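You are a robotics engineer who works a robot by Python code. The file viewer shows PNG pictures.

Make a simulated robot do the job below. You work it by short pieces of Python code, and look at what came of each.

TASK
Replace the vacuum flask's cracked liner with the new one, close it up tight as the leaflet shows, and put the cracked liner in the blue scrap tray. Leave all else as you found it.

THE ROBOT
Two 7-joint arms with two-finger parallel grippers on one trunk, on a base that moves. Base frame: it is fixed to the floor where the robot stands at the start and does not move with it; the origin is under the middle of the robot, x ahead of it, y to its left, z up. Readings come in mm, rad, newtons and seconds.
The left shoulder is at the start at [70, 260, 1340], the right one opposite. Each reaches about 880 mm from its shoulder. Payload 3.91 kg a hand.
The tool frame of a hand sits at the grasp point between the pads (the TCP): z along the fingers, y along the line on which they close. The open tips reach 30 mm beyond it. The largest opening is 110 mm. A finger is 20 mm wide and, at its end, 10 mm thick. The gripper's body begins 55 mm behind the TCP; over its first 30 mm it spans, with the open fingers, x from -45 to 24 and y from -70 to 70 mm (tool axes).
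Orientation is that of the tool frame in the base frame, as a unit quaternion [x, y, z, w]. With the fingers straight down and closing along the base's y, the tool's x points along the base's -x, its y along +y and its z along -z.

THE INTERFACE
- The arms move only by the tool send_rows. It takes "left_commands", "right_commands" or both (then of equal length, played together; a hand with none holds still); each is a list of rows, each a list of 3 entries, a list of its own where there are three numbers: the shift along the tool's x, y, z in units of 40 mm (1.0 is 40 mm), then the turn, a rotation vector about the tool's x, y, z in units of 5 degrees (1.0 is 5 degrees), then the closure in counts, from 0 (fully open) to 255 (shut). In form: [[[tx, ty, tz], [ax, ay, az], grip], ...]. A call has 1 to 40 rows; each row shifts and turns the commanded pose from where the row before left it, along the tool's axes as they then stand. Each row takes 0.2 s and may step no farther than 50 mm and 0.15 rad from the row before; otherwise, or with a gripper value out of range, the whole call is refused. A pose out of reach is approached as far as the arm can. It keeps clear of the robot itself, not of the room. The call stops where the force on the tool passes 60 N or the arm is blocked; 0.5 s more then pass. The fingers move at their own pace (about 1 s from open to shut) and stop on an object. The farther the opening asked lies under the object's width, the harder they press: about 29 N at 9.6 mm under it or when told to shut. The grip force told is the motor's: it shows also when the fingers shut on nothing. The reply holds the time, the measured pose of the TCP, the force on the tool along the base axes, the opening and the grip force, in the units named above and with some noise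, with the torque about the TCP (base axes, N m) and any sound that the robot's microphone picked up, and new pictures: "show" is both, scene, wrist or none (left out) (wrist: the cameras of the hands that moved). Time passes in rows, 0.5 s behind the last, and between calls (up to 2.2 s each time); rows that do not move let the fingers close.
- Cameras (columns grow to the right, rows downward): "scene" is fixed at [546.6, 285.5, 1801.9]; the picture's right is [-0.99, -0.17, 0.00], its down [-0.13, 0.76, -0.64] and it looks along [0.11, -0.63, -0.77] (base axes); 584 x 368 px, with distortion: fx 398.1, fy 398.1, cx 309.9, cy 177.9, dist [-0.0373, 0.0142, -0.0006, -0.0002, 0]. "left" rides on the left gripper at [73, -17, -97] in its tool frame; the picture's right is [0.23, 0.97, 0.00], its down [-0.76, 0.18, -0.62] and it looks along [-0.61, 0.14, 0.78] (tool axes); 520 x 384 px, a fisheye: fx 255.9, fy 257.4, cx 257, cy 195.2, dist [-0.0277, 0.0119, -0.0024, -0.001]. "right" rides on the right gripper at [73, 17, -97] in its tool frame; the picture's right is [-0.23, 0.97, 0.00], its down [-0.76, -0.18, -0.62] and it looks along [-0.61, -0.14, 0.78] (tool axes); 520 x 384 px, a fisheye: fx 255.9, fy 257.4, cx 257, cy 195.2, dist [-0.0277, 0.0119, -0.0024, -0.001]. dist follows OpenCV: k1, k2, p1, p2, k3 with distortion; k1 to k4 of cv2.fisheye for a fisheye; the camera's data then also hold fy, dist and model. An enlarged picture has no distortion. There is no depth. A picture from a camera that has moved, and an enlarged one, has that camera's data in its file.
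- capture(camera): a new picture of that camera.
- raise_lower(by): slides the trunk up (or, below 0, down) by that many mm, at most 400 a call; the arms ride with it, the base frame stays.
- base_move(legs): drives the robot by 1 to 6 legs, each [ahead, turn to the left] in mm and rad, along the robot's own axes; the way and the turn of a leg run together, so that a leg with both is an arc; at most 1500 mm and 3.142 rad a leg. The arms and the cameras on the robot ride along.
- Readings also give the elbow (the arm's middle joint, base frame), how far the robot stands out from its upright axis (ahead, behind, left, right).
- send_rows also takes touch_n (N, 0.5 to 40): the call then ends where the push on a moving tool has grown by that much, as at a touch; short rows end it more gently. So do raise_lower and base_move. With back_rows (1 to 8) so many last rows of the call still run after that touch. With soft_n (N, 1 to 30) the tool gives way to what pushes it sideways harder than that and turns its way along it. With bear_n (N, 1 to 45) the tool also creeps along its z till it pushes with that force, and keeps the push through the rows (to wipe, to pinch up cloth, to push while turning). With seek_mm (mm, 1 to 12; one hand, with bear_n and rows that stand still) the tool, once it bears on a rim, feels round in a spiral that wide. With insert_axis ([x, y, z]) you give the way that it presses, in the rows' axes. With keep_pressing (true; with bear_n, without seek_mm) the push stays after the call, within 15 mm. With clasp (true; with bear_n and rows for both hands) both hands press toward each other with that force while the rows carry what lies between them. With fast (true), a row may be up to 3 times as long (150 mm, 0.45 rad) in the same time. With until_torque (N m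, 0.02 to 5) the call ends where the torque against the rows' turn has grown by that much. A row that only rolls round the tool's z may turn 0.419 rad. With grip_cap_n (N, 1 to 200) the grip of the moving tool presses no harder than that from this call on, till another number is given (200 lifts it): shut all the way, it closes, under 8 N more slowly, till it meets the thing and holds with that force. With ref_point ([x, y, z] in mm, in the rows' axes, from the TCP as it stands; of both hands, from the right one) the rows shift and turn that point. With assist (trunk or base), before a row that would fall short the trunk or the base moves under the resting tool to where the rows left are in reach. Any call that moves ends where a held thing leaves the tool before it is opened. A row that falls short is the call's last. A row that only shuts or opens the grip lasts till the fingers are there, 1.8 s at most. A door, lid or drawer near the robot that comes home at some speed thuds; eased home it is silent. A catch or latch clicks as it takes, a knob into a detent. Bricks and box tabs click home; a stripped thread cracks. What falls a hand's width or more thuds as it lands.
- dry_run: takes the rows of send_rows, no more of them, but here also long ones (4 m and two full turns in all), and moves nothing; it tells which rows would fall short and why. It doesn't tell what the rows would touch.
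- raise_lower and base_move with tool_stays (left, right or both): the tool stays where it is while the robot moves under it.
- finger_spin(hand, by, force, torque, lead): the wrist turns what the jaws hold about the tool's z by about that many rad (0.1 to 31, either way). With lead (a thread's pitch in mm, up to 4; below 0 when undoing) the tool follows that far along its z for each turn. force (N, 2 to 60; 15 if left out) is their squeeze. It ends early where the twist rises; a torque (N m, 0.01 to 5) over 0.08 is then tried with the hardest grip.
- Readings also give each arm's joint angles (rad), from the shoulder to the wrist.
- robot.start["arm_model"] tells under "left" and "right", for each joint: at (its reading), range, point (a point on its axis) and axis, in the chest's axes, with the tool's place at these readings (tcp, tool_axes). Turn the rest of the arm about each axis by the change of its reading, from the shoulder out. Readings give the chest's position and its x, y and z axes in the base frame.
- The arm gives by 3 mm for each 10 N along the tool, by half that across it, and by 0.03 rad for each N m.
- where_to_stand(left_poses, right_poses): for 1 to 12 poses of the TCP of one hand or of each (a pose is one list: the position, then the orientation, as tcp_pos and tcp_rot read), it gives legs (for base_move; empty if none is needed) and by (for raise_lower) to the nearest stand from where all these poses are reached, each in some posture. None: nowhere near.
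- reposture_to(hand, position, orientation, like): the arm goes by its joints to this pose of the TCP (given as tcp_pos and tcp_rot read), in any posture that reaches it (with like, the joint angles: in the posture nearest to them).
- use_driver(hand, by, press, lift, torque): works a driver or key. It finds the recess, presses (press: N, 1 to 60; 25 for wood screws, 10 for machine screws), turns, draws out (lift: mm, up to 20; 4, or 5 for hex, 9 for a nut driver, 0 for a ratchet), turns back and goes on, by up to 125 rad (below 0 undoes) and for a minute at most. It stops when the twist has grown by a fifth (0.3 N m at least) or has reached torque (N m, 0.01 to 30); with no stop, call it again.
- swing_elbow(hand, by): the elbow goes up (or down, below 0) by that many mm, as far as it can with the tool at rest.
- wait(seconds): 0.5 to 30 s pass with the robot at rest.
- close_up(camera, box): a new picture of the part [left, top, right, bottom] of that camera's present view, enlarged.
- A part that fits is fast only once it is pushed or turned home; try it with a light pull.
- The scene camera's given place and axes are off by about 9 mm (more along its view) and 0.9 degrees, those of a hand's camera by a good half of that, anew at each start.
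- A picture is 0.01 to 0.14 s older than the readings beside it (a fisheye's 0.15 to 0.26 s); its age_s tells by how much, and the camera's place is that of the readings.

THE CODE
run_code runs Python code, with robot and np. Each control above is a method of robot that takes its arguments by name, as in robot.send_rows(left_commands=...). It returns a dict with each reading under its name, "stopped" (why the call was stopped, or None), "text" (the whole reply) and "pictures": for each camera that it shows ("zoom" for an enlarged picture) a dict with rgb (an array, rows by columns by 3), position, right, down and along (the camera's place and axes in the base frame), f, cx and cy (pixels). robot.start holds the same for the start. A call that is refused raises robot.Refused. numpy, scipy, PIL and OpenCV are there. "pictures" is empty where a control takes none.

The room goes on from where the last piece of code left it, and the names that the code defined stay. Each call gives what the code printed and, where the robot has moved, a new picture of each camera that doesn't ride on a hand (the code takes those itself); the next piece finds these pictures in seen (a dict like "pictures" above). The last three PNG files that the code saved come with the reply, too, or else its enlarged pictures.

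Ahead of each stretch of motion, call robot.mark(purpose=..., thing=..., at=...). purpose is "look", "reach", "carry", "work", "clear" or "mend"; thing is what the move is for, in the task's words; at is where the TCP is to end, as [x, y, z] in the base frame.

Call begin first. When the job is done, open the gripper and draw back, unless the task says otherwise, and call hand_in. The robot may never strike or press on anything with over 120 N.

Request:
begin()

```text
The code runs in /workdir/runs/start0.
time: 0.0
left_tcp_pos: [453.7, 58.7, 1330.5]
left_tcp_rot: [0.0, 1.0, 0.001, 0.0]
left_force: [-0.2, 0.3, 0.4]
left_moment: [0.0, -0.02, 0.0]
left_grip_width: 110.1
left_grip_force: 0.0
left_joint angles: [2.512, 0.101, -2.07, 1.787, -0.976, 0.833, -3.011]
left_elbow: [305.6, 271.4, 1636.1]
right_tcp_pos: [485.6, -404.5, 1238.3]
right_tcp_rot: [0.0, 1.0, -0.001, 0.0]
right_force: [-0.1, -0.3, 0.2]
right_moment: [-0.02, 0.04, 0.02]
right_grip_width: 110.0
right_grip_force: 0.1
right_joint angles: [-0.651, 2.396, 0.627, 1.854, -1.175, 0.539, 2.477]
right_elbow: [269.0, -504.2, 1553.6]
trunk travel left (down, up): [-850.0, 90.0]
robot x, y, heading: [-1.8, 5.9, -0.002]
stands out: [541.0, 284.0, 341.0, 587.0]
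chest position: [0.7, 0.8, 1339.7]
chest axes: [[1.0, 0.0, -0.0002], [0.0, 1.0, 0.0002], [0.0002, -0.0002, 1.0]]
at 0 s; pictures: scene
```

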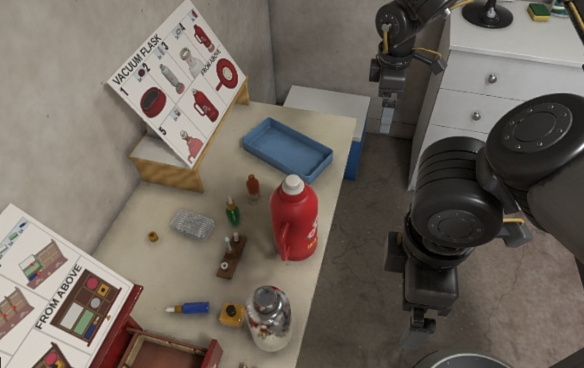

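```python
from PIL import Image
import cv2, json
def save(p,name,scale=1):
    im=Image.fromarray(p['rgb'] if isinstance(p,dict) else p)
    if scale!=1: im=im.resize((int(im.width*scale),int(im.height*scale)),Image.LANCZOS)
    im.save(name)
print(robot.start.keys())
for k,v in robot.start.items():
    if k not in('pictures',): print(k,v)
p=robot.start['pictures']['scene']
print({k:v for k,v in p.items() if k!='rgb'})
z=robot.close_up(camera='scene',box=[100,0,260,175])
print(z['text'])
save(z['pictures']['zoom'],'a.png')
print(z['pictures']['zoom']['rgb'].shape)
z=robot.close_up(camera='scene',box=[200,160,360,368])
save(z['pictures']['zoom'],'b.png')
save(robot.capture(camera='scene')['pictures']['scene'],'c.png',2)
```

```text
dict_keys(['stopped', 'text', 'time', 'left_tcp_pos', 'left_tcp_rot', 'left_force', 'left_moment', 'left_grip_width', 'left_grip_force', 'left_joint angles', 'left_elbow', 'right_tcp_pos', 'right_tcp_rot', 'right_force', 'right_moment', 'right_grip_width', 'right_grip_force', 'right_joint angles', 'right_elbow', 'trunk travel left (down, up)', 'robot x, y, heading', 'stands out', 'chest position', 'chest axes', 'pictures', 'arm_model'])
stopped None
text time: 0.0
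left_tcp_pos: [453.7, 58.7, 1330.5]
left_tcp_rot: [0.0, 1.0, 0.001, 0.0]
left_force: [-0.2, 0.3, 0.4]
left_moment: [0.0, -0.02, 0.0]
left_grip_width: 110.1
left_grip_force: 0.0
left_joint angles: [2.512, 0.101, -2.07, 1.787, -0.976, 0.833, -3.011]
left_elbow: [305.6, 271.4, 1636.1]
right_tcp_pos: [485.6, -404.5, 1238.3]
right_tcp_rot: [0.0, 1.0, -0.001, 0.0]
right_force: [-0.1, -0.3, 0.2]
right_moment: [-0.02, 0.04, 0.02]
right_grip_width: 110.0
right_grip_force: 0.1
right_joint angles: [-0.651, 2.396, 0.627, 1.854, -1.175, 0.539, 2.477]
right_elbow: [269.0, -504.2, 1553.6]
trunk travel left (down, up): [-850.0, 90.0]
robot x, y, heading: [-1.8, 5.9, -0.002]
stands out: [541.0, 284.0, 341.0, 587.0]
chest position: [0.7, 0.8, 1339.7]
chest axes: [[1.0, 0.0, -0.0002], [0.0, 1.0, 0.0002], [0.0002, -0.0002, 1.0]]
time 0.0
left_tcp_pos [453.7, 58.7, 1330.5]
left_tcp_rot [0.0, 1.0, 0.001, 0.0]
left_force [-0.2, 0.3, 0.4]
left_moment [0.0, -0.02, 0.0]
left_grip_width 110.1
left_grip_force 0.0
left_joint angles [2.512, 0.101, -2.07, 1.787, -0.976, 0.833, -3.011]
left_elbow [305.6, 271.4, 1636.1]
right_tcp_pos [485.6, -404.5, 1238.3]
right_tcp_rot [0.0, 1.0, -0.001, 0.0]
right_force [-0.1, -0.3, 0.2]
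right_moment [-0.02, 0.04, 0.02]
right_grip_width 110.0
right_grip_force 0.1
right_joint angles [-0.651, 2.396, 0.627, 1.854, -1.175, 0.539, 2.477]
right_elbow [269.0, -504.2, 1553.6]
trunk travel left (down, up) [-850.0, 90.0]
robot x, y, heading [-1.8, 5.9, -0.002]
stands out [541.0, 284.0, 341.0, 587.0]
chest position [0.7, 0.8, 1339.7]
chest axes [[1.0, 0.0, -0.0002], [0.0, 1.0, 0.0002], [0.0002, -0.0002, 1.0]]
arm_model {'left': {'at': [2.51101, 0.1021, -2.06944, 1.78722, -0.97546, 0.83305, -3.00999], 'range': [[-1.15192, 2.96706], [-0.40143, 2.56563], [-2.56563, 2.56563], [0.03491, 2.51327], [-1.46608, 1.46608], [-2.00713, 2.00713], [-3.00197, 3.00197]], 'point': [[69.8, 188.0, 0.1], [69.8, 260.4, 0.0], [136.4, 271.9, 91.3], [305.3, 271.9, 297.6], [396.3, 66.0, 233.0], [453.2, 58.5, 180.8], [453.1, 58.5, 125.8]], 'axis': [[0.0, -1.0, 0.0002], [-0.8077, 0.0001, 0.5895], [-0.5865, -0.102, -0.8035], [0.6806, 0.4757, -0.5572], [-0.6671, 0.088, -0.7398], [0.1309, 0.9914, -0.0001], [0.0003, 0.0, 1.0]], 'slides': [False, False, False, False, False, False, False], 'tcp': [453.1, 58.5, -9.2], 'tool_axes': [[-1.0, -0.0004, 0.0003], [-0.0004, 1.0, 0.0], [-0.0003, 0.0, -1.0]]}, 'right': {'at': [-0.65048, 2.39686, 0.62605, 1.85371, -1.17443, 0.53861, 2.4761], 'range': [[-1.15192, 2.96706], [-0.40143, 2.56563], [-2.56563, 2.56563], [0.03491, 2.51327], [-1.46608, 1.46608], [-2.00713, 2.00713], [-3.00197, 3.00197]], 'point': [[69.8, -187.6, 0.1], [69.8, -259.9, 0.1], [120.3, -336.9, 66.6], [265.7, -503.0, 216.2], [455.1, -379.5, 155.3], [486.4, -404.1, 88.8], [486.4, -404.1, 33.8]], 'axis': [[0.0, -1.0, 0.0002], [-0.7959, 0.0001, 0.6054], [0.4451, -0.6777, 0.5853], [-0.1339, 0.596, 0.7918], [0.6746, -0.5304, 0.5133], [0.6179, 0.7862, 0.0003], [0.0005, 0.0, -1.0]], 'slides': [False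, False, False, False, False, False, False], 'tcp': [486.5, -404.1, -101.2], 'tool_axes': [[-1.0, 0.0006, -0.0005], [0.0006, 1.0, 0.0], [0.0005, 0.0, -1.0]]}}
{'position': array([ 546.6,  285.5, 1801.9]), 'right': array([-0.9856, -0.169 ,  0.    ]), 'down': array([-0.1297,  0.7565, -0.641 ]), 'along': array([ 0.1083, -0.6318, -0.7675]), 'f': 398.1, 'cx': 309.9, 'cy': 177.9, 'fy': 398.1, 'dist': array([-0.0373,  0.0142, -0.0006, -0.0002,  0.    ]), 'model': 'radial', 'age_s': 0.083}
2.10 times; it has an f, cx and cy of its own
(372, 584, 3)
at 0 s; pictures: a.png, b.png, c.png
```

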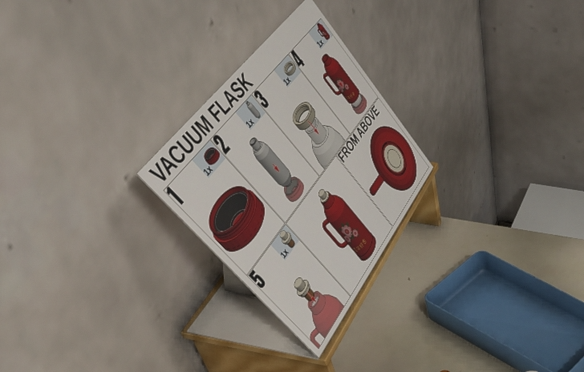

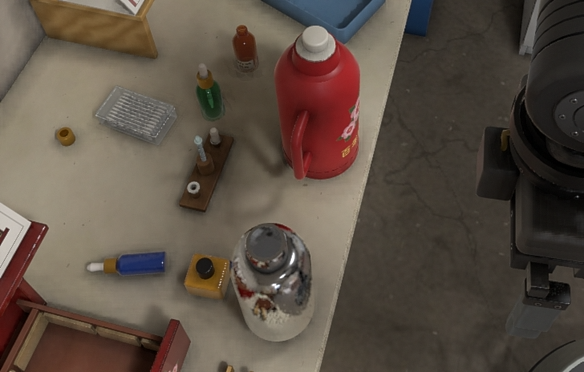

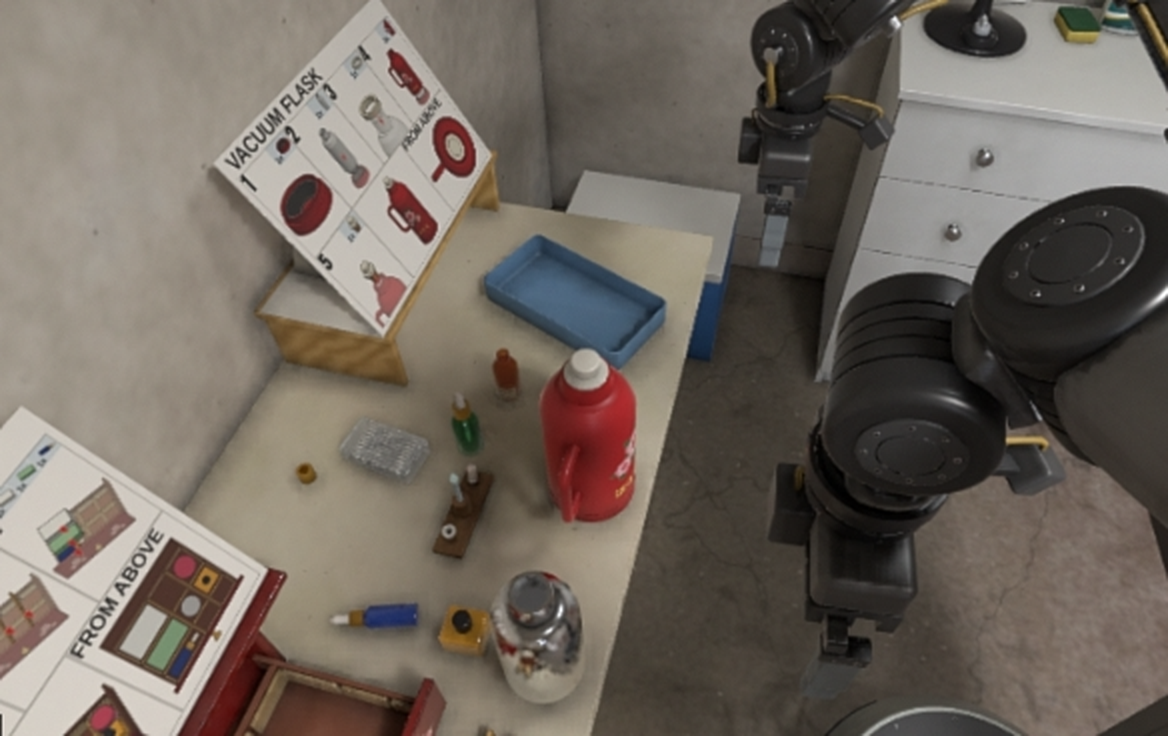

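```python
def zoom(cam,box,name=None,scale=2):
    z=robot.close_up(camera=cam,box=box)['pictures']['zoom']
    if name: save(z,name,scale)
    return z
z1=zoom('scene',[120,45,215,105],'a.png')
z2=zoom('scene',[160,5,255,65],'b.png')
z3=zoom('scene',[150,100,245,168],'c.png')
```

```text
at 0 s; pictures: a.png, b.png, c.png
```

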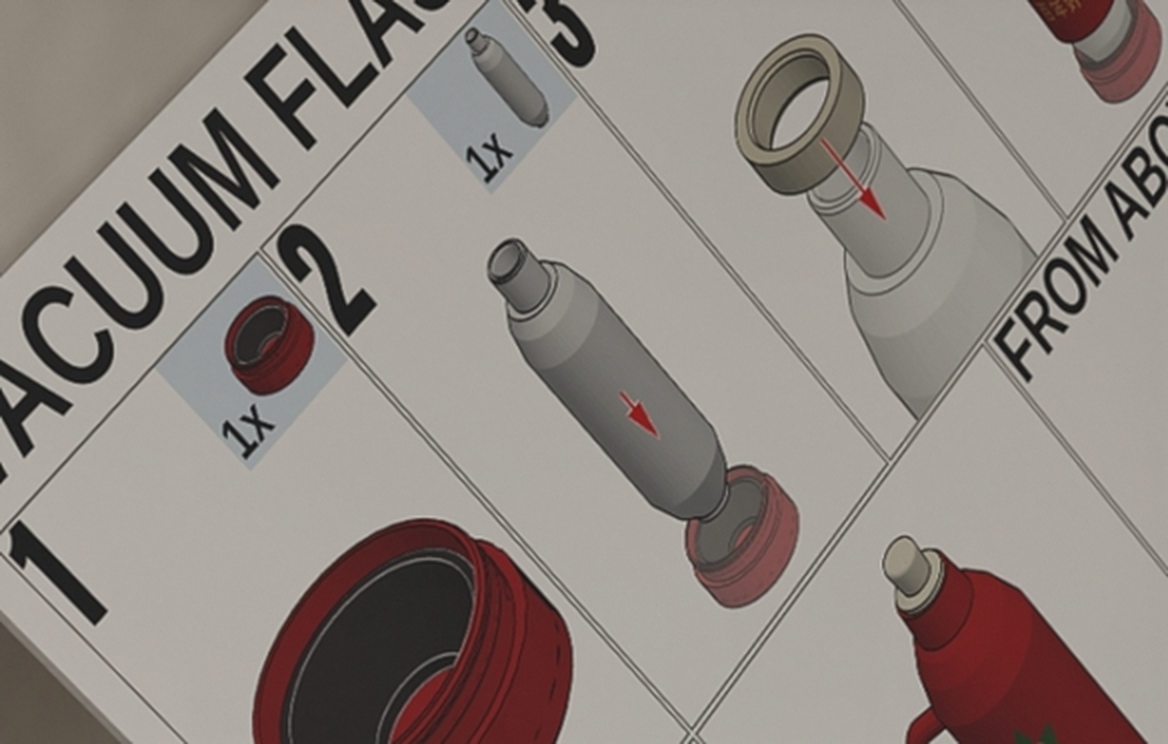

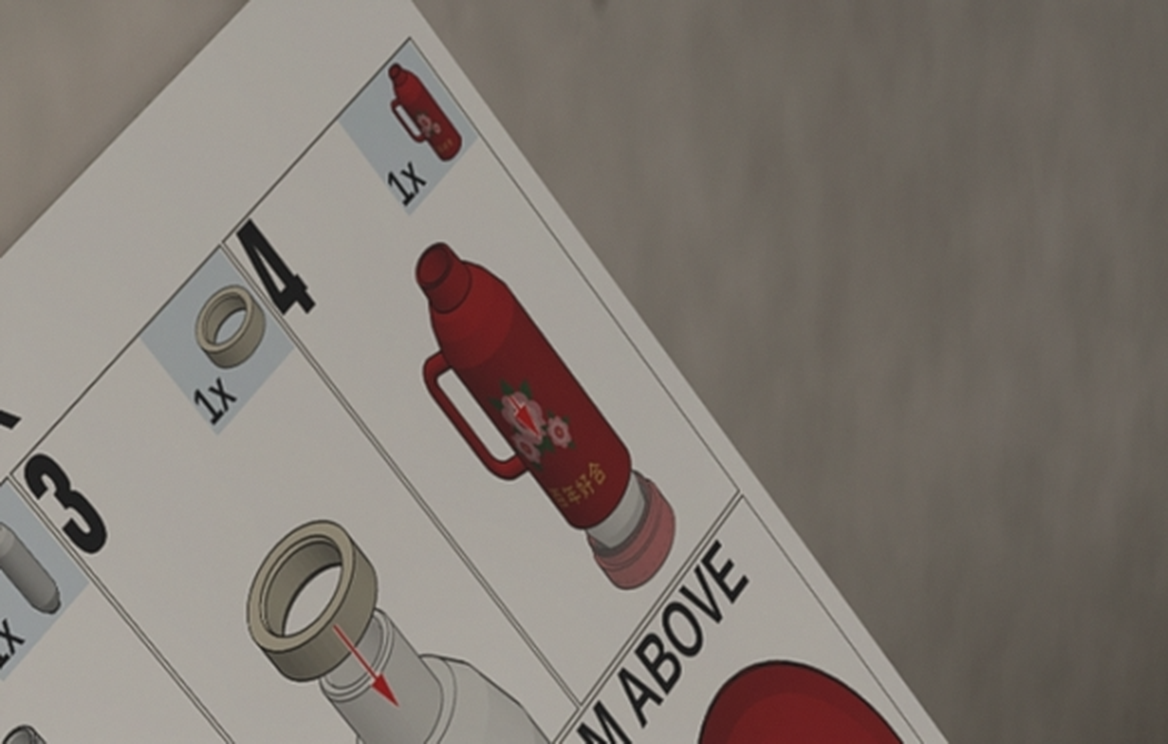

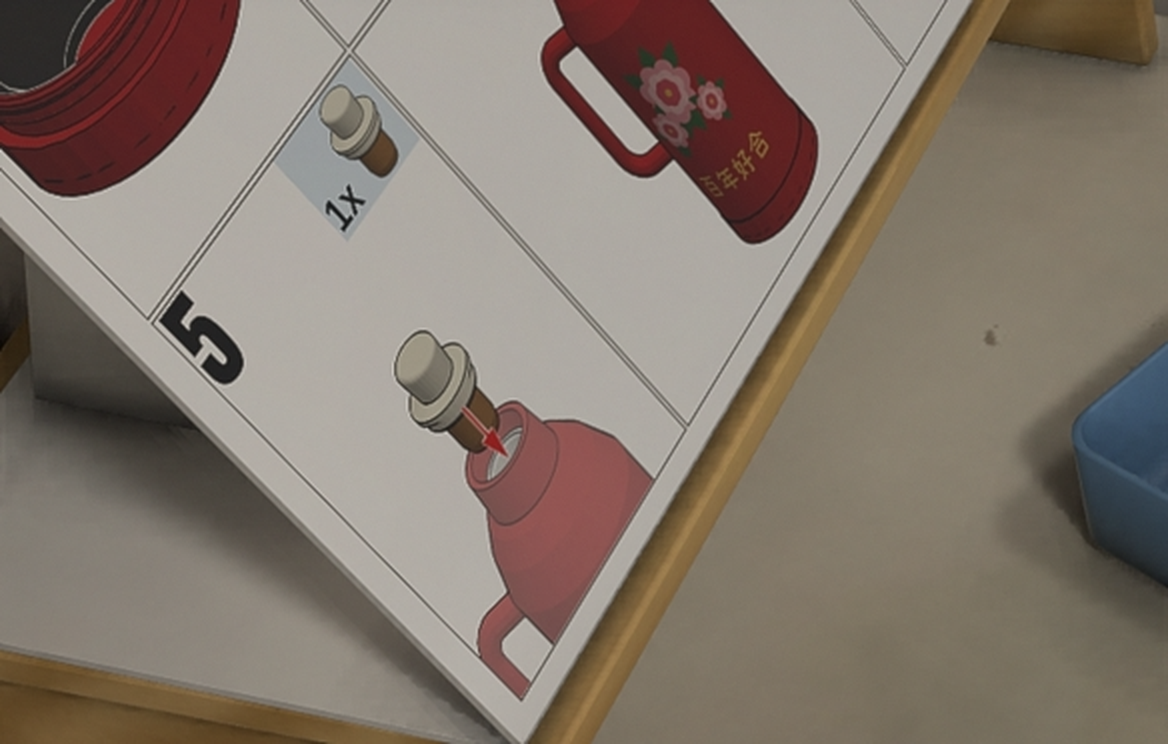

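```python
z1=zoom('scene',[240,168,350,268],'a.png')
z2=zoom('scene',[215,275,325,365],'b.png')
z3=zoom('scene',[230,105,350,190],'c.png')
for z in (z1,z2,z3): print({k:v for k,v in z.items() if k!='rgb'})
```

```text
{'position': array([ 546.6,  285.5, 1801.9]), 'right': array([-0.9856, -0.169 ,  0.    ]), 'down': array([-0.1297,  0.7565, -0.641 ]), 'along': array([ 0.1083, -0.6318, -0.7675]), 'f': 1477.1, 'cx': 347.4, 'cy': 36.7, 'age_s': 0.083}
{'position': array([ 546.6,  285.5, 1801.9]), 'right': array([-0.9856, -0.169 ,  0.    ]), 'down': array([-0.1297,  0.7565, -0.641 ]), 'along': array([ 0.1083, -0.6318, -0.7675]), 'f': 1615.9, 'cx': 455.4, 'cy': -395.3, 'age_s': 0.083}
{'position': array([ 546.6,  285.5, 1801.9]), 'right': array([-0.9856, -0.169 ,  0.    ]), 'down': array([-0.1297,  0.7565, -0.641 ]), 'along': array([ 0.1083, -0.6318, -0.7675]), 'f': 1739.6, 'cx': 379.2, 'cy': 319.3, 'age_s': 0.083}
at 0 s; pictures: a.png, b.png, c.png
```

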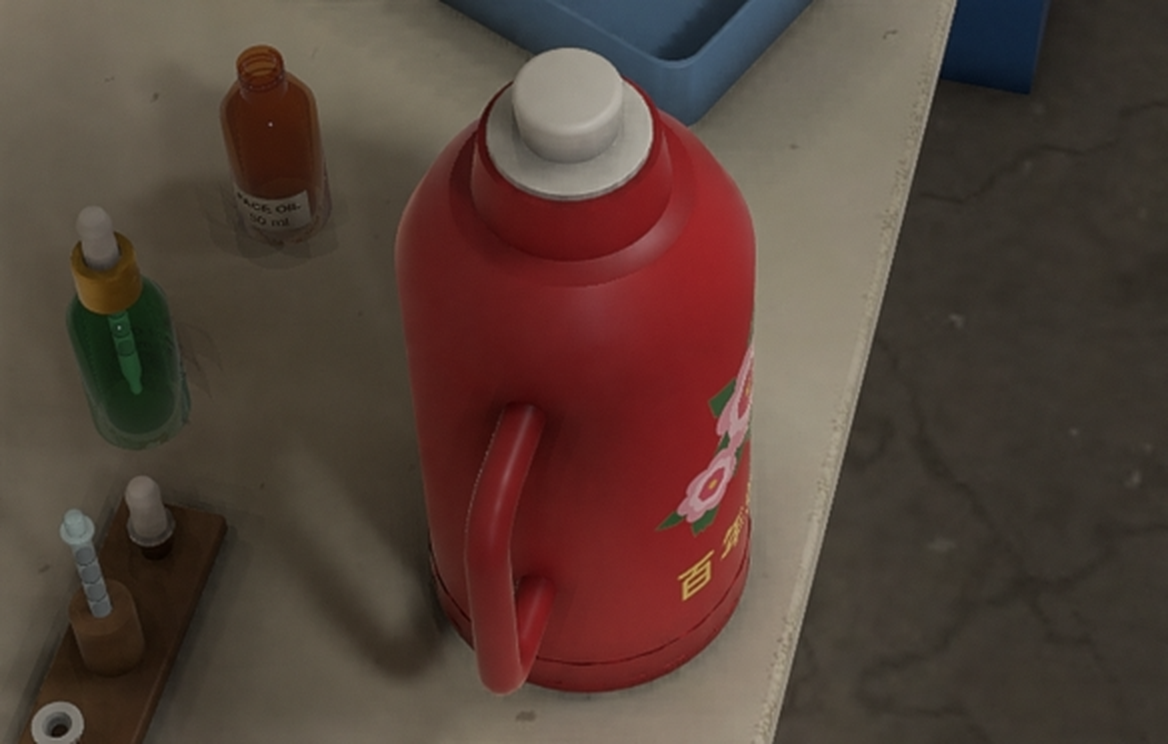

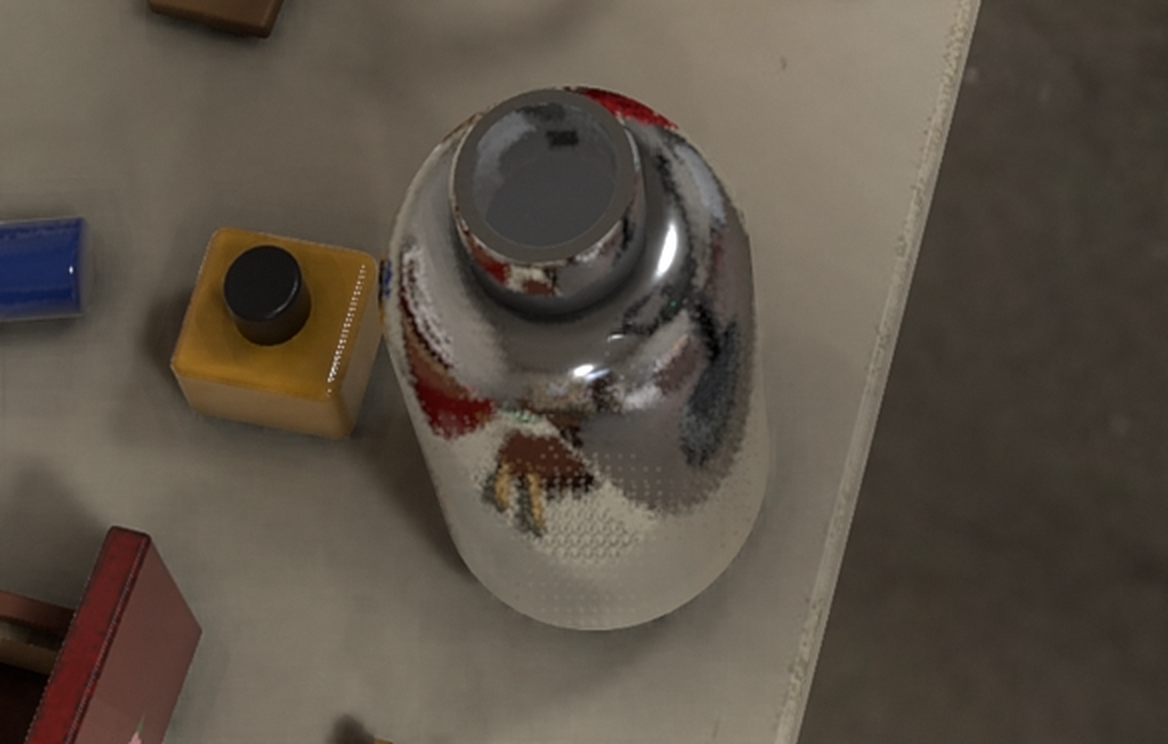

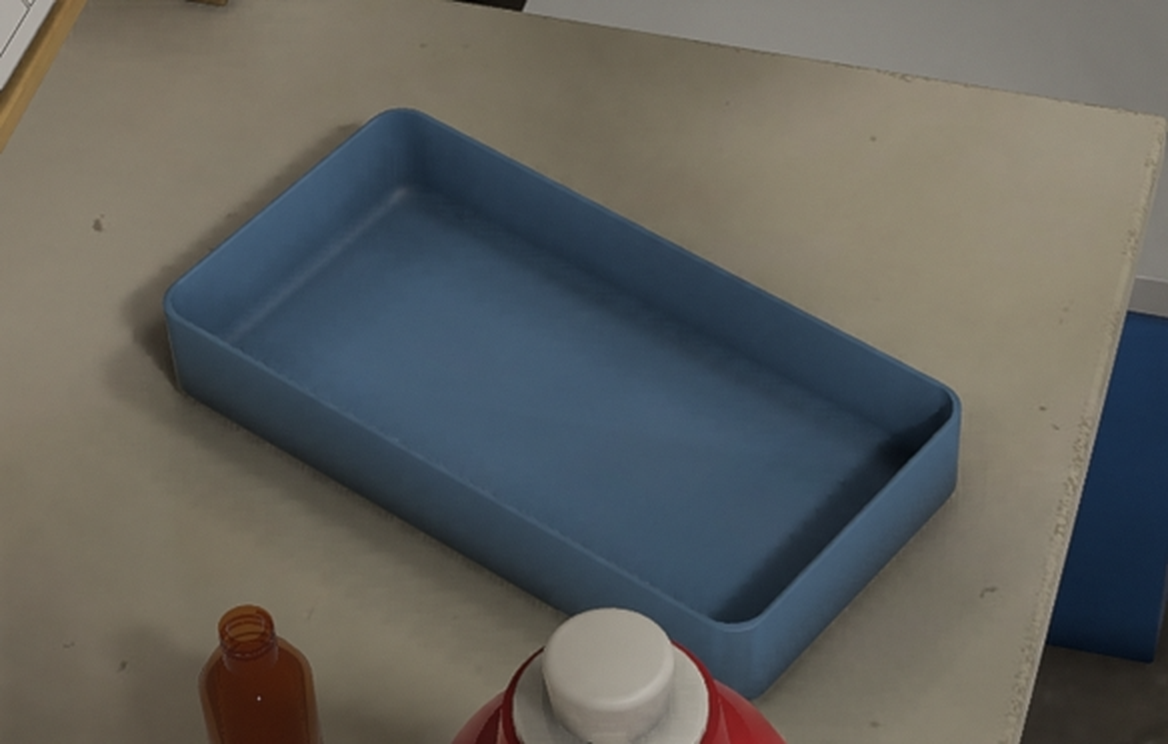

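```python
L0=robot.capture(camera='left')['pictures']['left']; R0=robot.capture(camera='right')['pictures']['right']
save(L0,'a.png',2); save(R0,'b.png',2)
for z in (L0,R0): print({k:v for k,v in z.items() if k!='rgb'})
z4=zoom('scene',[130,70,225,130],'c.png')
```

```text
{'position': array([ 380.1,   40.5, 1429. ]), 'right': array([-0.2269,  0.974 ,  0.    ]), 'down': array([0.7624, 0.1775, 0.6222]), 'along': array([ 0.606 ,  0.1412, -0.7829]), 'f': 255.9, 'cx': 257.0, 'cy': 195.2, 'fy': 257.4, 'dist': array([-0.0277,  0.0119, -0.0024, -0.001 ]), 'model': 'fisheye', 'age_s': 0.236}
{'position': array([ 414.5, -387.4, 1334.9]), 'right': array([0.2295, 0.9733, 0.0026]), 'down': array([ 0.7613, -0.1811,  0.6227]), 'along': array([ 0.6065, -0.1409, -0.7825]), 'f': 255.9, 'cx': 257.0, 'cy': 195.2, 'fy': 257.4, 'dist': array([-0.0277,  0.0119, -0.0024, -0.001 ]), 'model': 'fisheye', 'age_s': 0.218}
at 0 s; pictures: a.png, b.png, c.png
```

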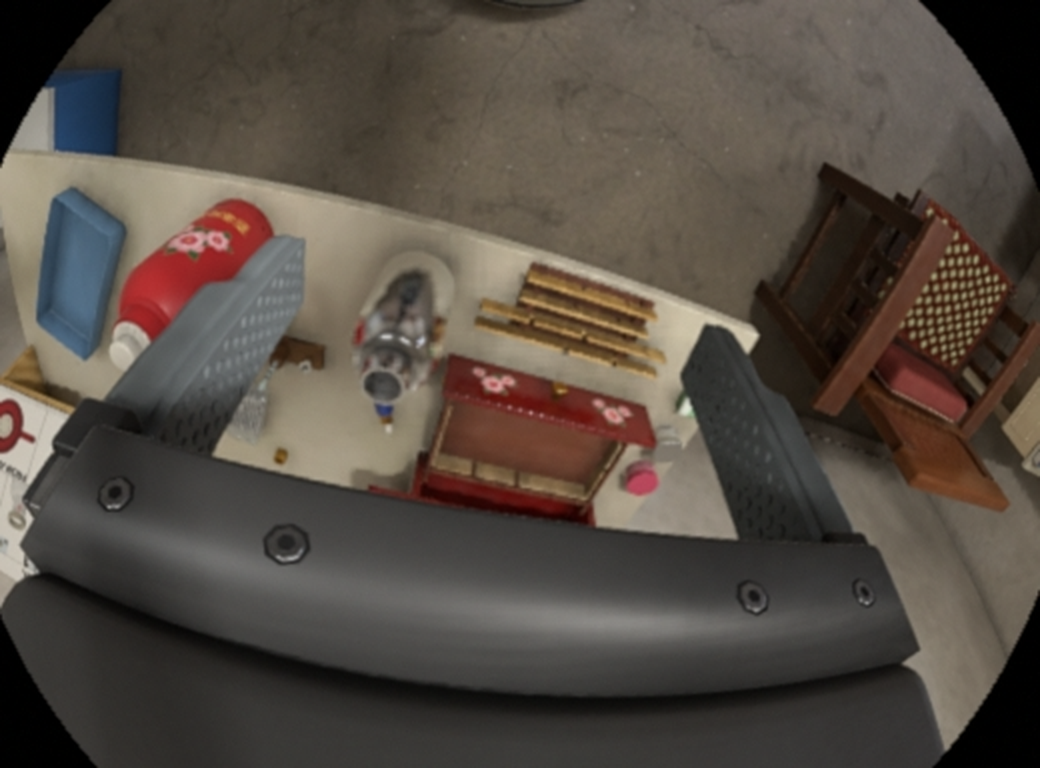

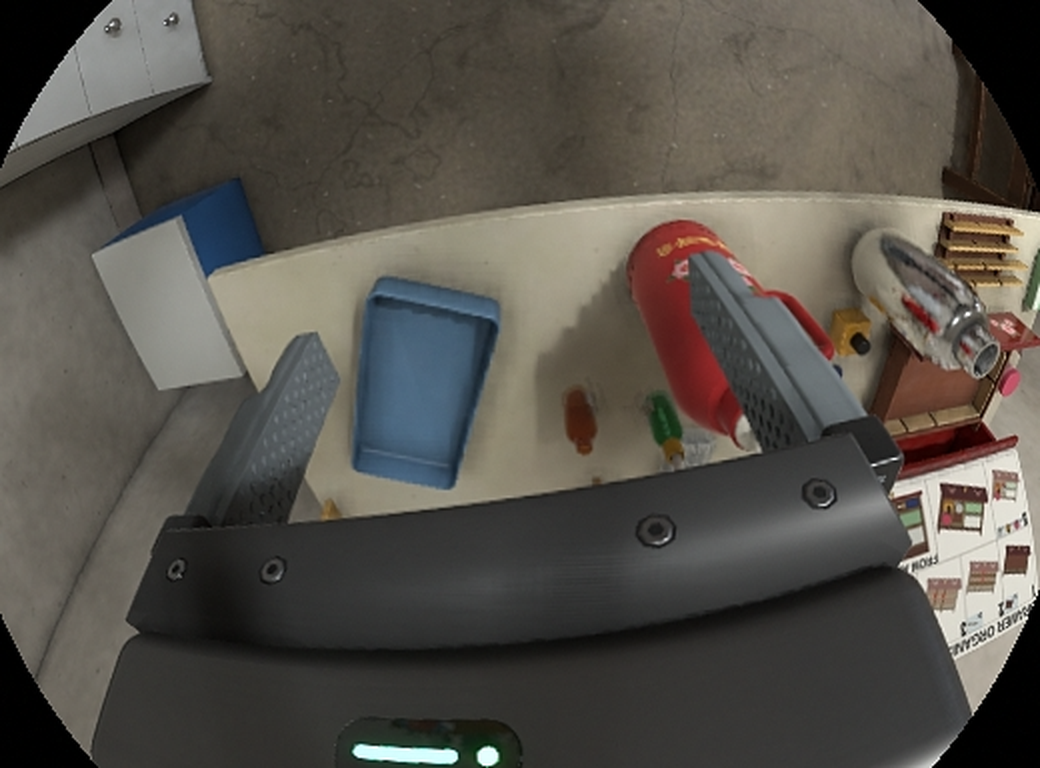

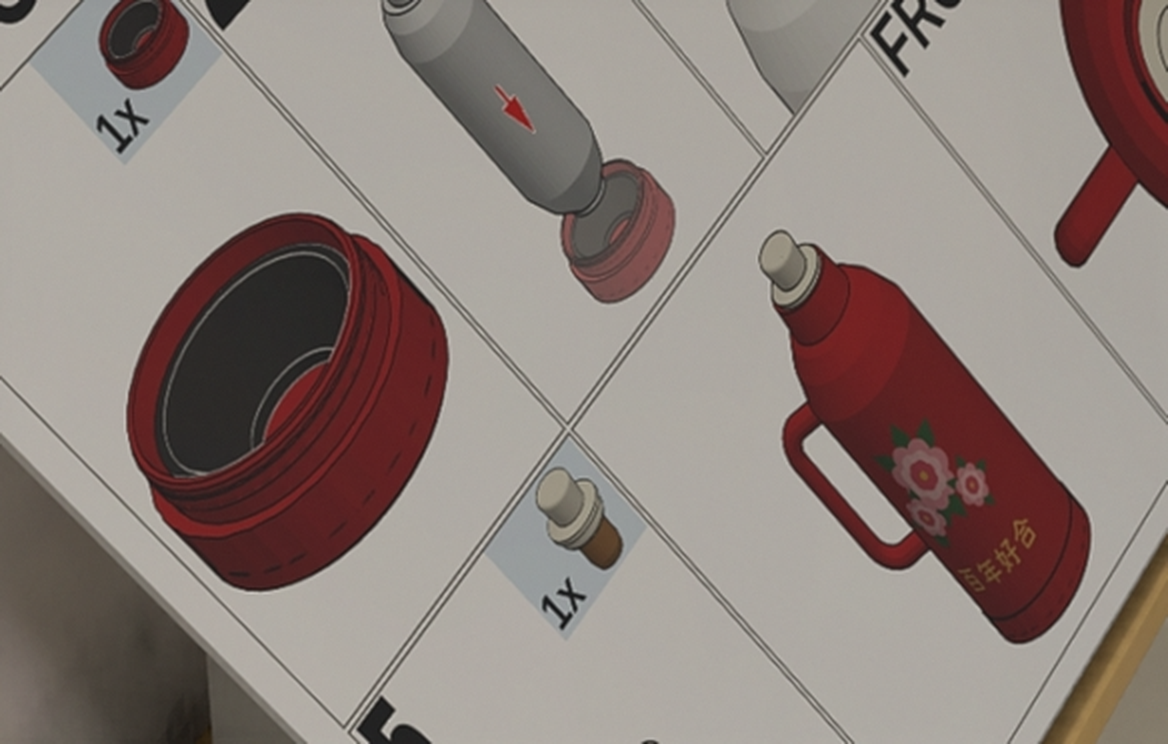

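```python
from scipy.spatial.transform import Rotation as Rot
from scipy.optimize import least_squares
np.set_printoptions(precision=2,suppress=True,linewidth=160)
def camR(p): return np.stack([p['right'],p['down'],p['along']],1).astype(float)
def ray(p,u,v,s=1):
    # u,v in pixels of picture scaled by s
    u=(u+0.5)/s-0.5; v=(v+0.5)/s-0.5
    K=np.array([[p['f'],0,p['cx']],[0,p.get('fy',p['f']),p['cy']],[0,0,1.]])
    pt=np.array([[[u,v]]],float)
    m=p.get('model')
    if m=='fisheye':
        x=(u-p['cx'])/p['f']; y=(v-p['cy'])/p['fy']; td=np.hypot(x,y); t=td; k=p['dist']
        for i in range(30): t=td/(1+k[0]*t**2+k[1]*t**4+k[2]*t**6+k[3]*t**8)
        d=np.array([np.sin(t)*x/td,np.sin(t)*y/td,np.cos(t)])
    elif m=='radial':
        x,y=cv2.undistortPoints(pt,K,np.array(p['dist'],float))[0,0]; d=np.array([x,y,1])
    else: d=np.array([(u-p['cx'])/p['f'],(v-p['cy'])/p['f'],1])
    d=camR(p)@d
    return np.array(p['position'],float),d/np.linalg.norm(d)
def proj(p,X,s=1):
    X=np.atleast_2d(np.array(X,float)); c=(X-p['position'])@np.linalg.inv(camR(p)).T
    m=p.get('model')
    if m=='fisheye':
        r=np.hypot(c[:,0],c[:,1]); t=np.arctan2(r,c[:,2]); k=p['dist']
        td=t*(1+k[0]*t**2+k[1]*t**4+k[2]*t**6+k[3]*t**8)
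        uv=np.stack([p['f']*td*c[:,0]/r+p['cx'],p['fy']*td*c[:,1]/r+p['cy']],1)
    elif m=='radial':
        K=np.array([[p['f'],0,p['cx']],[0,p['fy'],p['cy']],[0,0,1.]])
        uv=cv2.projectPoints(c,np.zeros(3),np.zeros(3),K,np.array(p['dist'],float))[0][:,0]
    else: uv=np.stack([p['f']*c[:,0]/c[:,2]+p['cx'],p['f']*c[:,1]/c[:,2]+p['cy']],1)
    return (uv+0.5)*s-0.5
def onz(p,u,v,z,s=1):
    o,d=ray(p,u,v,s); return o+d*(z-o[2])/d[2]
def tri(rays):
    A=np.zeros((3,3)); b=np.zeros(3)
    for o,d in rays:
        M=np.eye(3)-np.outer(d,d); A+=M; b+=M@o
    X=np.linalg.solve(A,b)
    return X,[round(float(np.linalg.norm(np.cross(X-o,d))),1) for o,d in rays]
zs_flask,zs_liner,zs_tray=z1,z2,z3
zl1=zoom('left',[40,80,240,228],'a.png')
zr1=zoom('right',[290,90,510,245],'b.png')
zr2=zoom('right',[140,120,320,255],'c.png')
for z in (zl1,zr1,zr2): print({k:v for k,v in z.items() if k!='rgb'},z['rgb'].shape)
```

```text
{'position': array([ 380.1,   40.5, 1429. ]), 'right': array([-0.23,  0.97,  0.  ]), 'down': array([0.76, 0.18, 0.62]), 'along': array([ 0.61,  0.14, -0.78]), 'f': 418.5, 'cx': 547.9, 'cy': 367.5, 'age_s': 0.236} (520, 520, 3)
{'position': array([ 414.5, -387.4, 1334.9]), 'right': array([0.23, 0.97, 0.  ]), 'down': array([ 0.76, -0.18,  0.62]), 'along': array([ 0.61, -0.14, -0.78]), 'f': 313.4, 'cx': -41.0, 'cy': 325.8, 'age_s': 0.218} (520, 520, 3)
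{'position': array([ 414.5, -387.4, 1334.9]), 'right': array([0.23, 0.97, 0.  ]), 'down': array([ 0.76, -0.18,  0.62]), 'along': array([ 0.61, -0.14, -0.78]), 'f': 673.2, 'cx': 344.9, 'cy': 283.5, 'age_s': 0.218} (520, 520, 3)
at 0 s; pictures: a.png, b.png, c.png
```

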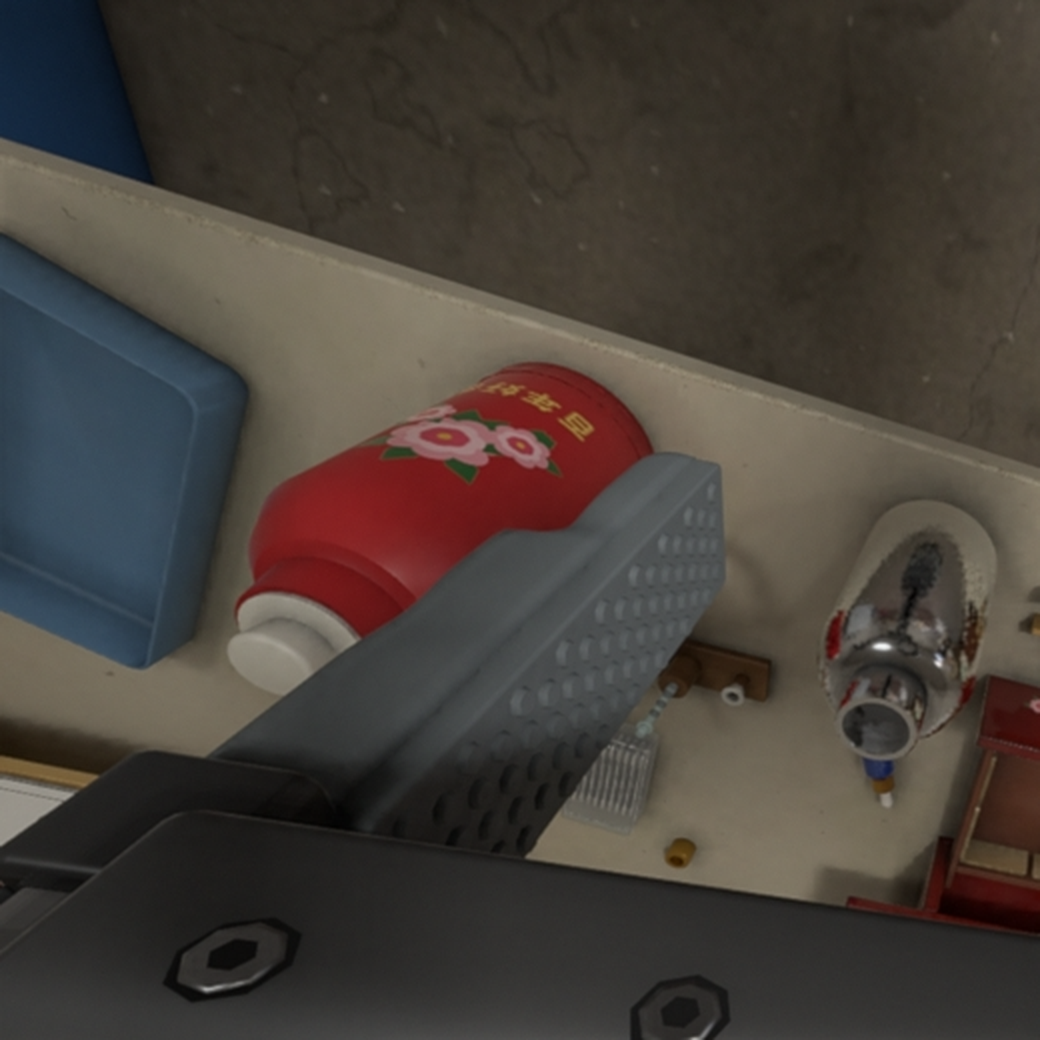

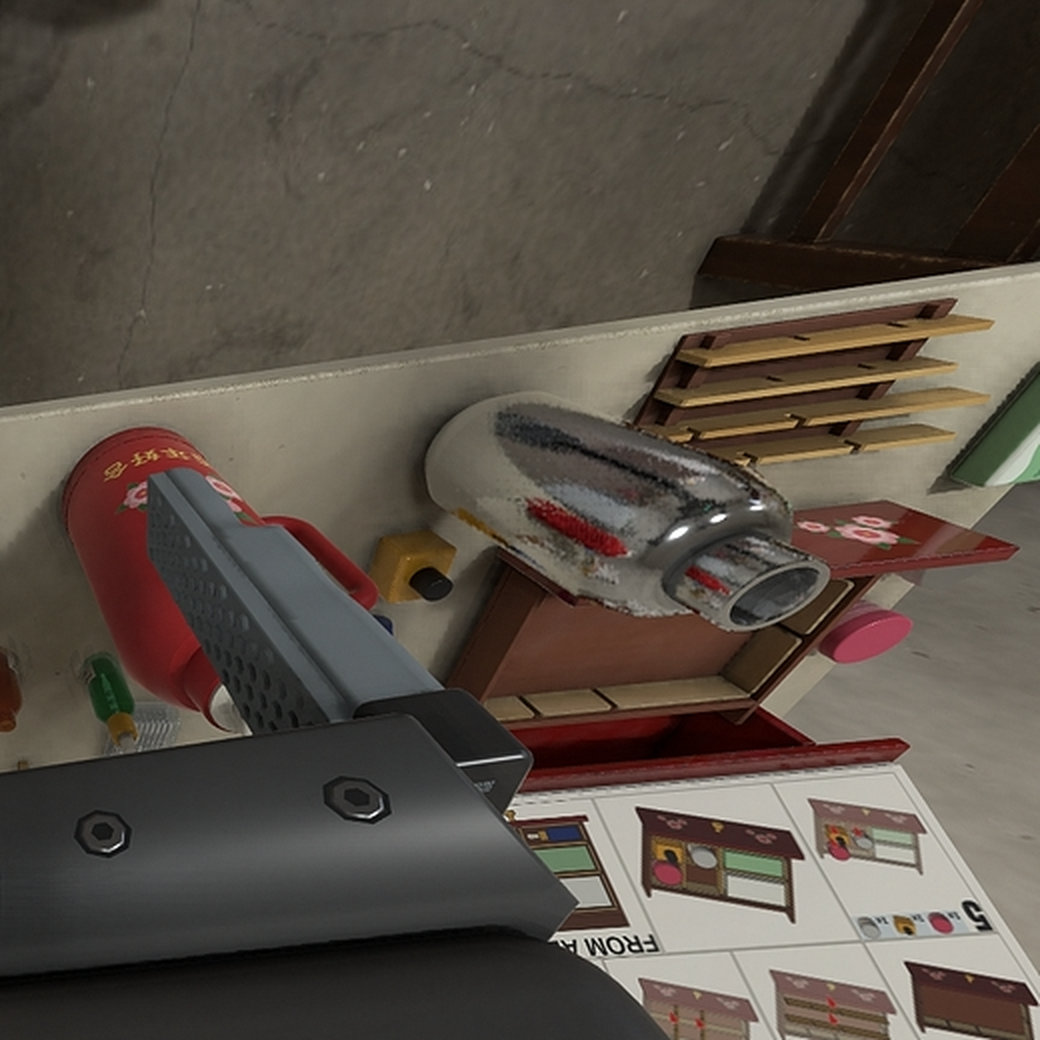

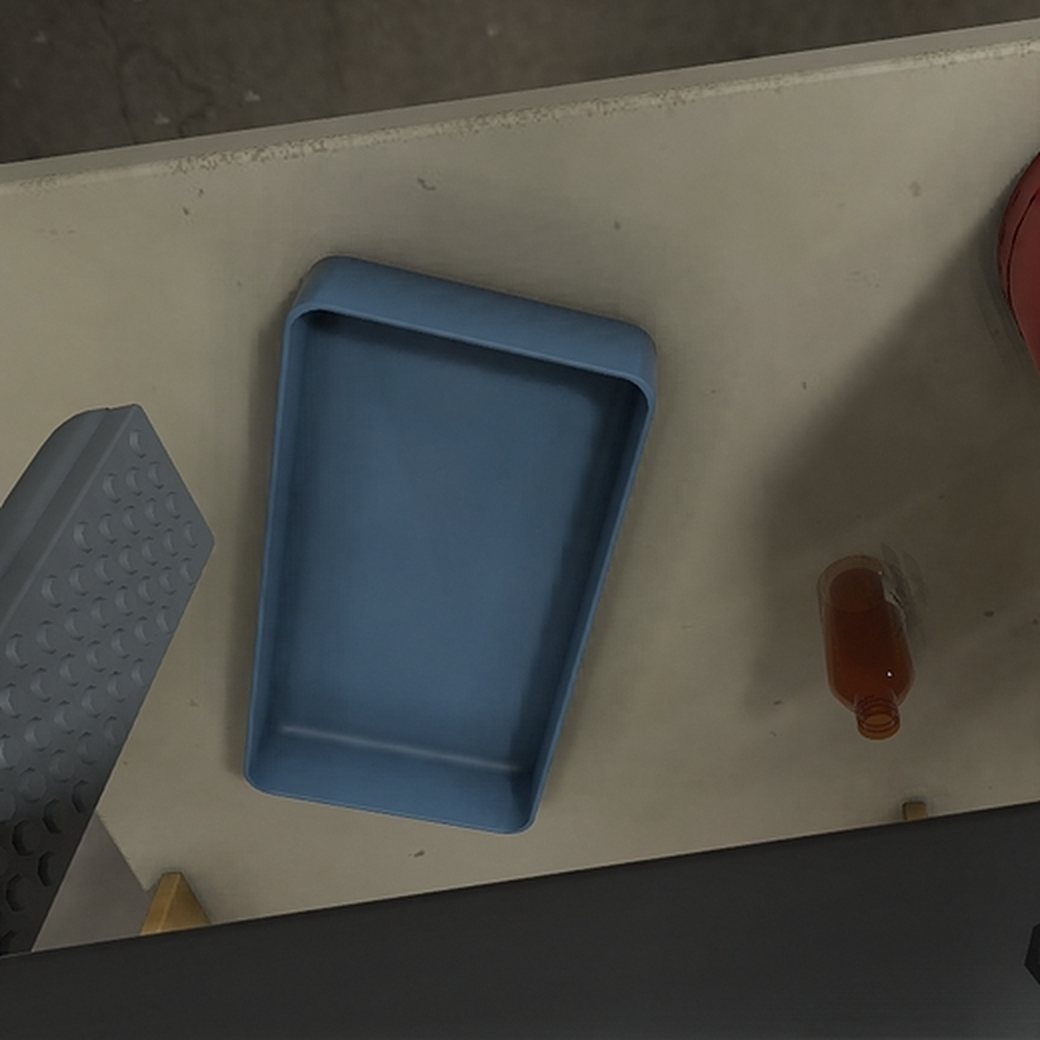

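```python
print('liner mouth',tri([ray(zs_liner,545,175,2),ray(zl1,879,727,2),ray(zr1,779,594,2)]))
print('liner mouth LR',tri([ray(zl1,879,727,2),ray(zr1,779,594,2)]))
print('stopper top',tri([ray(zs_flask,567,90,2),ray(zl1,270,660,2)]))
print('orange top',tri([ray(zs_flask,260,63,2),ray(zr2,878,720,2)]))
print('speck',tri([ray(zs_tray,98,224,2),ray(zr2,418,853,2)]))
print('speck2',tri([ray(zs_tray,988,592,2),ray(zr2,425,184,2),ray(zl1,70,213,2)]))
print('speck3',tri([ray(zs_flask,795,147,2),ray(zr2,617,226,2),ray(zl1,217,300,2)]))
print('speck4',tri([ray(zs_flask,525,716,2),ray(zl1,745,465,2)]))
print('blackcap',tri([ray(zs_liner,263,283,2),ray(zr1,434,587,2)]))
print('flower',tri([ray(zs_flask,712,483,2),ray(zl1,521,446,2)]))
print('tray corners')
for a,b in [((400,108),(250,782)),((167,300),(527,829)),((738,630),(650,388)),((958,398),(293,312))]:
    print(tri([ray(zs_tray,*a,2),ray(zr2,*b,2)]))
```

```text
liner mouth (array([ 681.54,   -9.31, 1071.62]), [3.1, 3.5, 2.0])
liner mouth LR (array([ 677.64,  -10.81, 1074.06]), [1.5, 1.5])
stopper top (array([ 684.74, -290.43, 1091.9 ]), [3.7, 3.7])
orange top (array([ 832.41, -404.57,  930.02]), [4.6, 4.6])
speck (array([ 983.94, -685.58,  824.8 ]), [3.5, 3.5])
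speck2 (array([ 592.72, -536.13,  844.62]), [10.9, 5.3, 9.8])
speck3 (array([ 624.51, -468.73,  845.88]), [9.7, 4.5, 9.5])
speck4 (array([ 682.98, -188.17,  810.65]), [26.4, 26.4])
blackcap (array([788.65, -34.5 , 895.13]), [1.3, 1.3])
flower (array([ 634.01, -259.34,  919.86]), [0.8, 0.8])
tray corners
(array([ 863.87, -724.81,  869.05]), [4.6, 4.6])
(array([ 920.92, -594.35,  878.94]), [4.9, 4.9])
(array([ 678.96, -466.36,  885.67]), [5.9, 5.9])
(array([ 618.78, -589.8 ,  882.73]), [6.9, 6.9])
at 0 s; pictures: none, as the robot has not moved
```

```python
zsA=zoom('scene',[130,190,260,320],'a.png')
zlA=zoom('left',[110,150,230,245],'b.png')
zrA=zoom('right',[265,170,385,250],'c.png')
for z in (zsA,zlA,zrA): print({k:v for k,v in z.items() if k!='rgb'},z['rgb'].shape)
```

```text
{'position': array([ 546.6,  285.5, 1801.9]), 'right': array([-0.99, -0.17,  0.  ]), 'down': array([-0.13,  0.76, -0.64]), 'along': array([ 0.11, -0.63, -0.77]), 'f': 1124.9, 'cx': 619.5, 'cy': -34.3, 'age_s': 0.083} (372, 584, 3)
{'position': array([ 380.1,   40.5, 1429. ]), 'right': array([-0.23,  0.97,  0.  ]), 'down': array([0.76, 0.18, 0.62]), 'along': array([ 0.61,  0.14, -0.78]), 'f': 931.1, 'cx': 618.7, 'cy': 249.9, 'age_s': 0.236} (520, 520, 3)
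{'position': array([ 414.5, -387.4, 1334.9]), 'right': array([0.23, 0.97, 0.  ]), 'down': array([ 0.76, -0.18,  0.62]), 'along': array([ 0.61, -0.14, -0.78]), 'f': 981.4, 'cx': -30.9, 'cy': 195.7, 'age_s': 0.218} (520, 520, 3)
at 0 s; pictures: a.png, b.png, c.png
```

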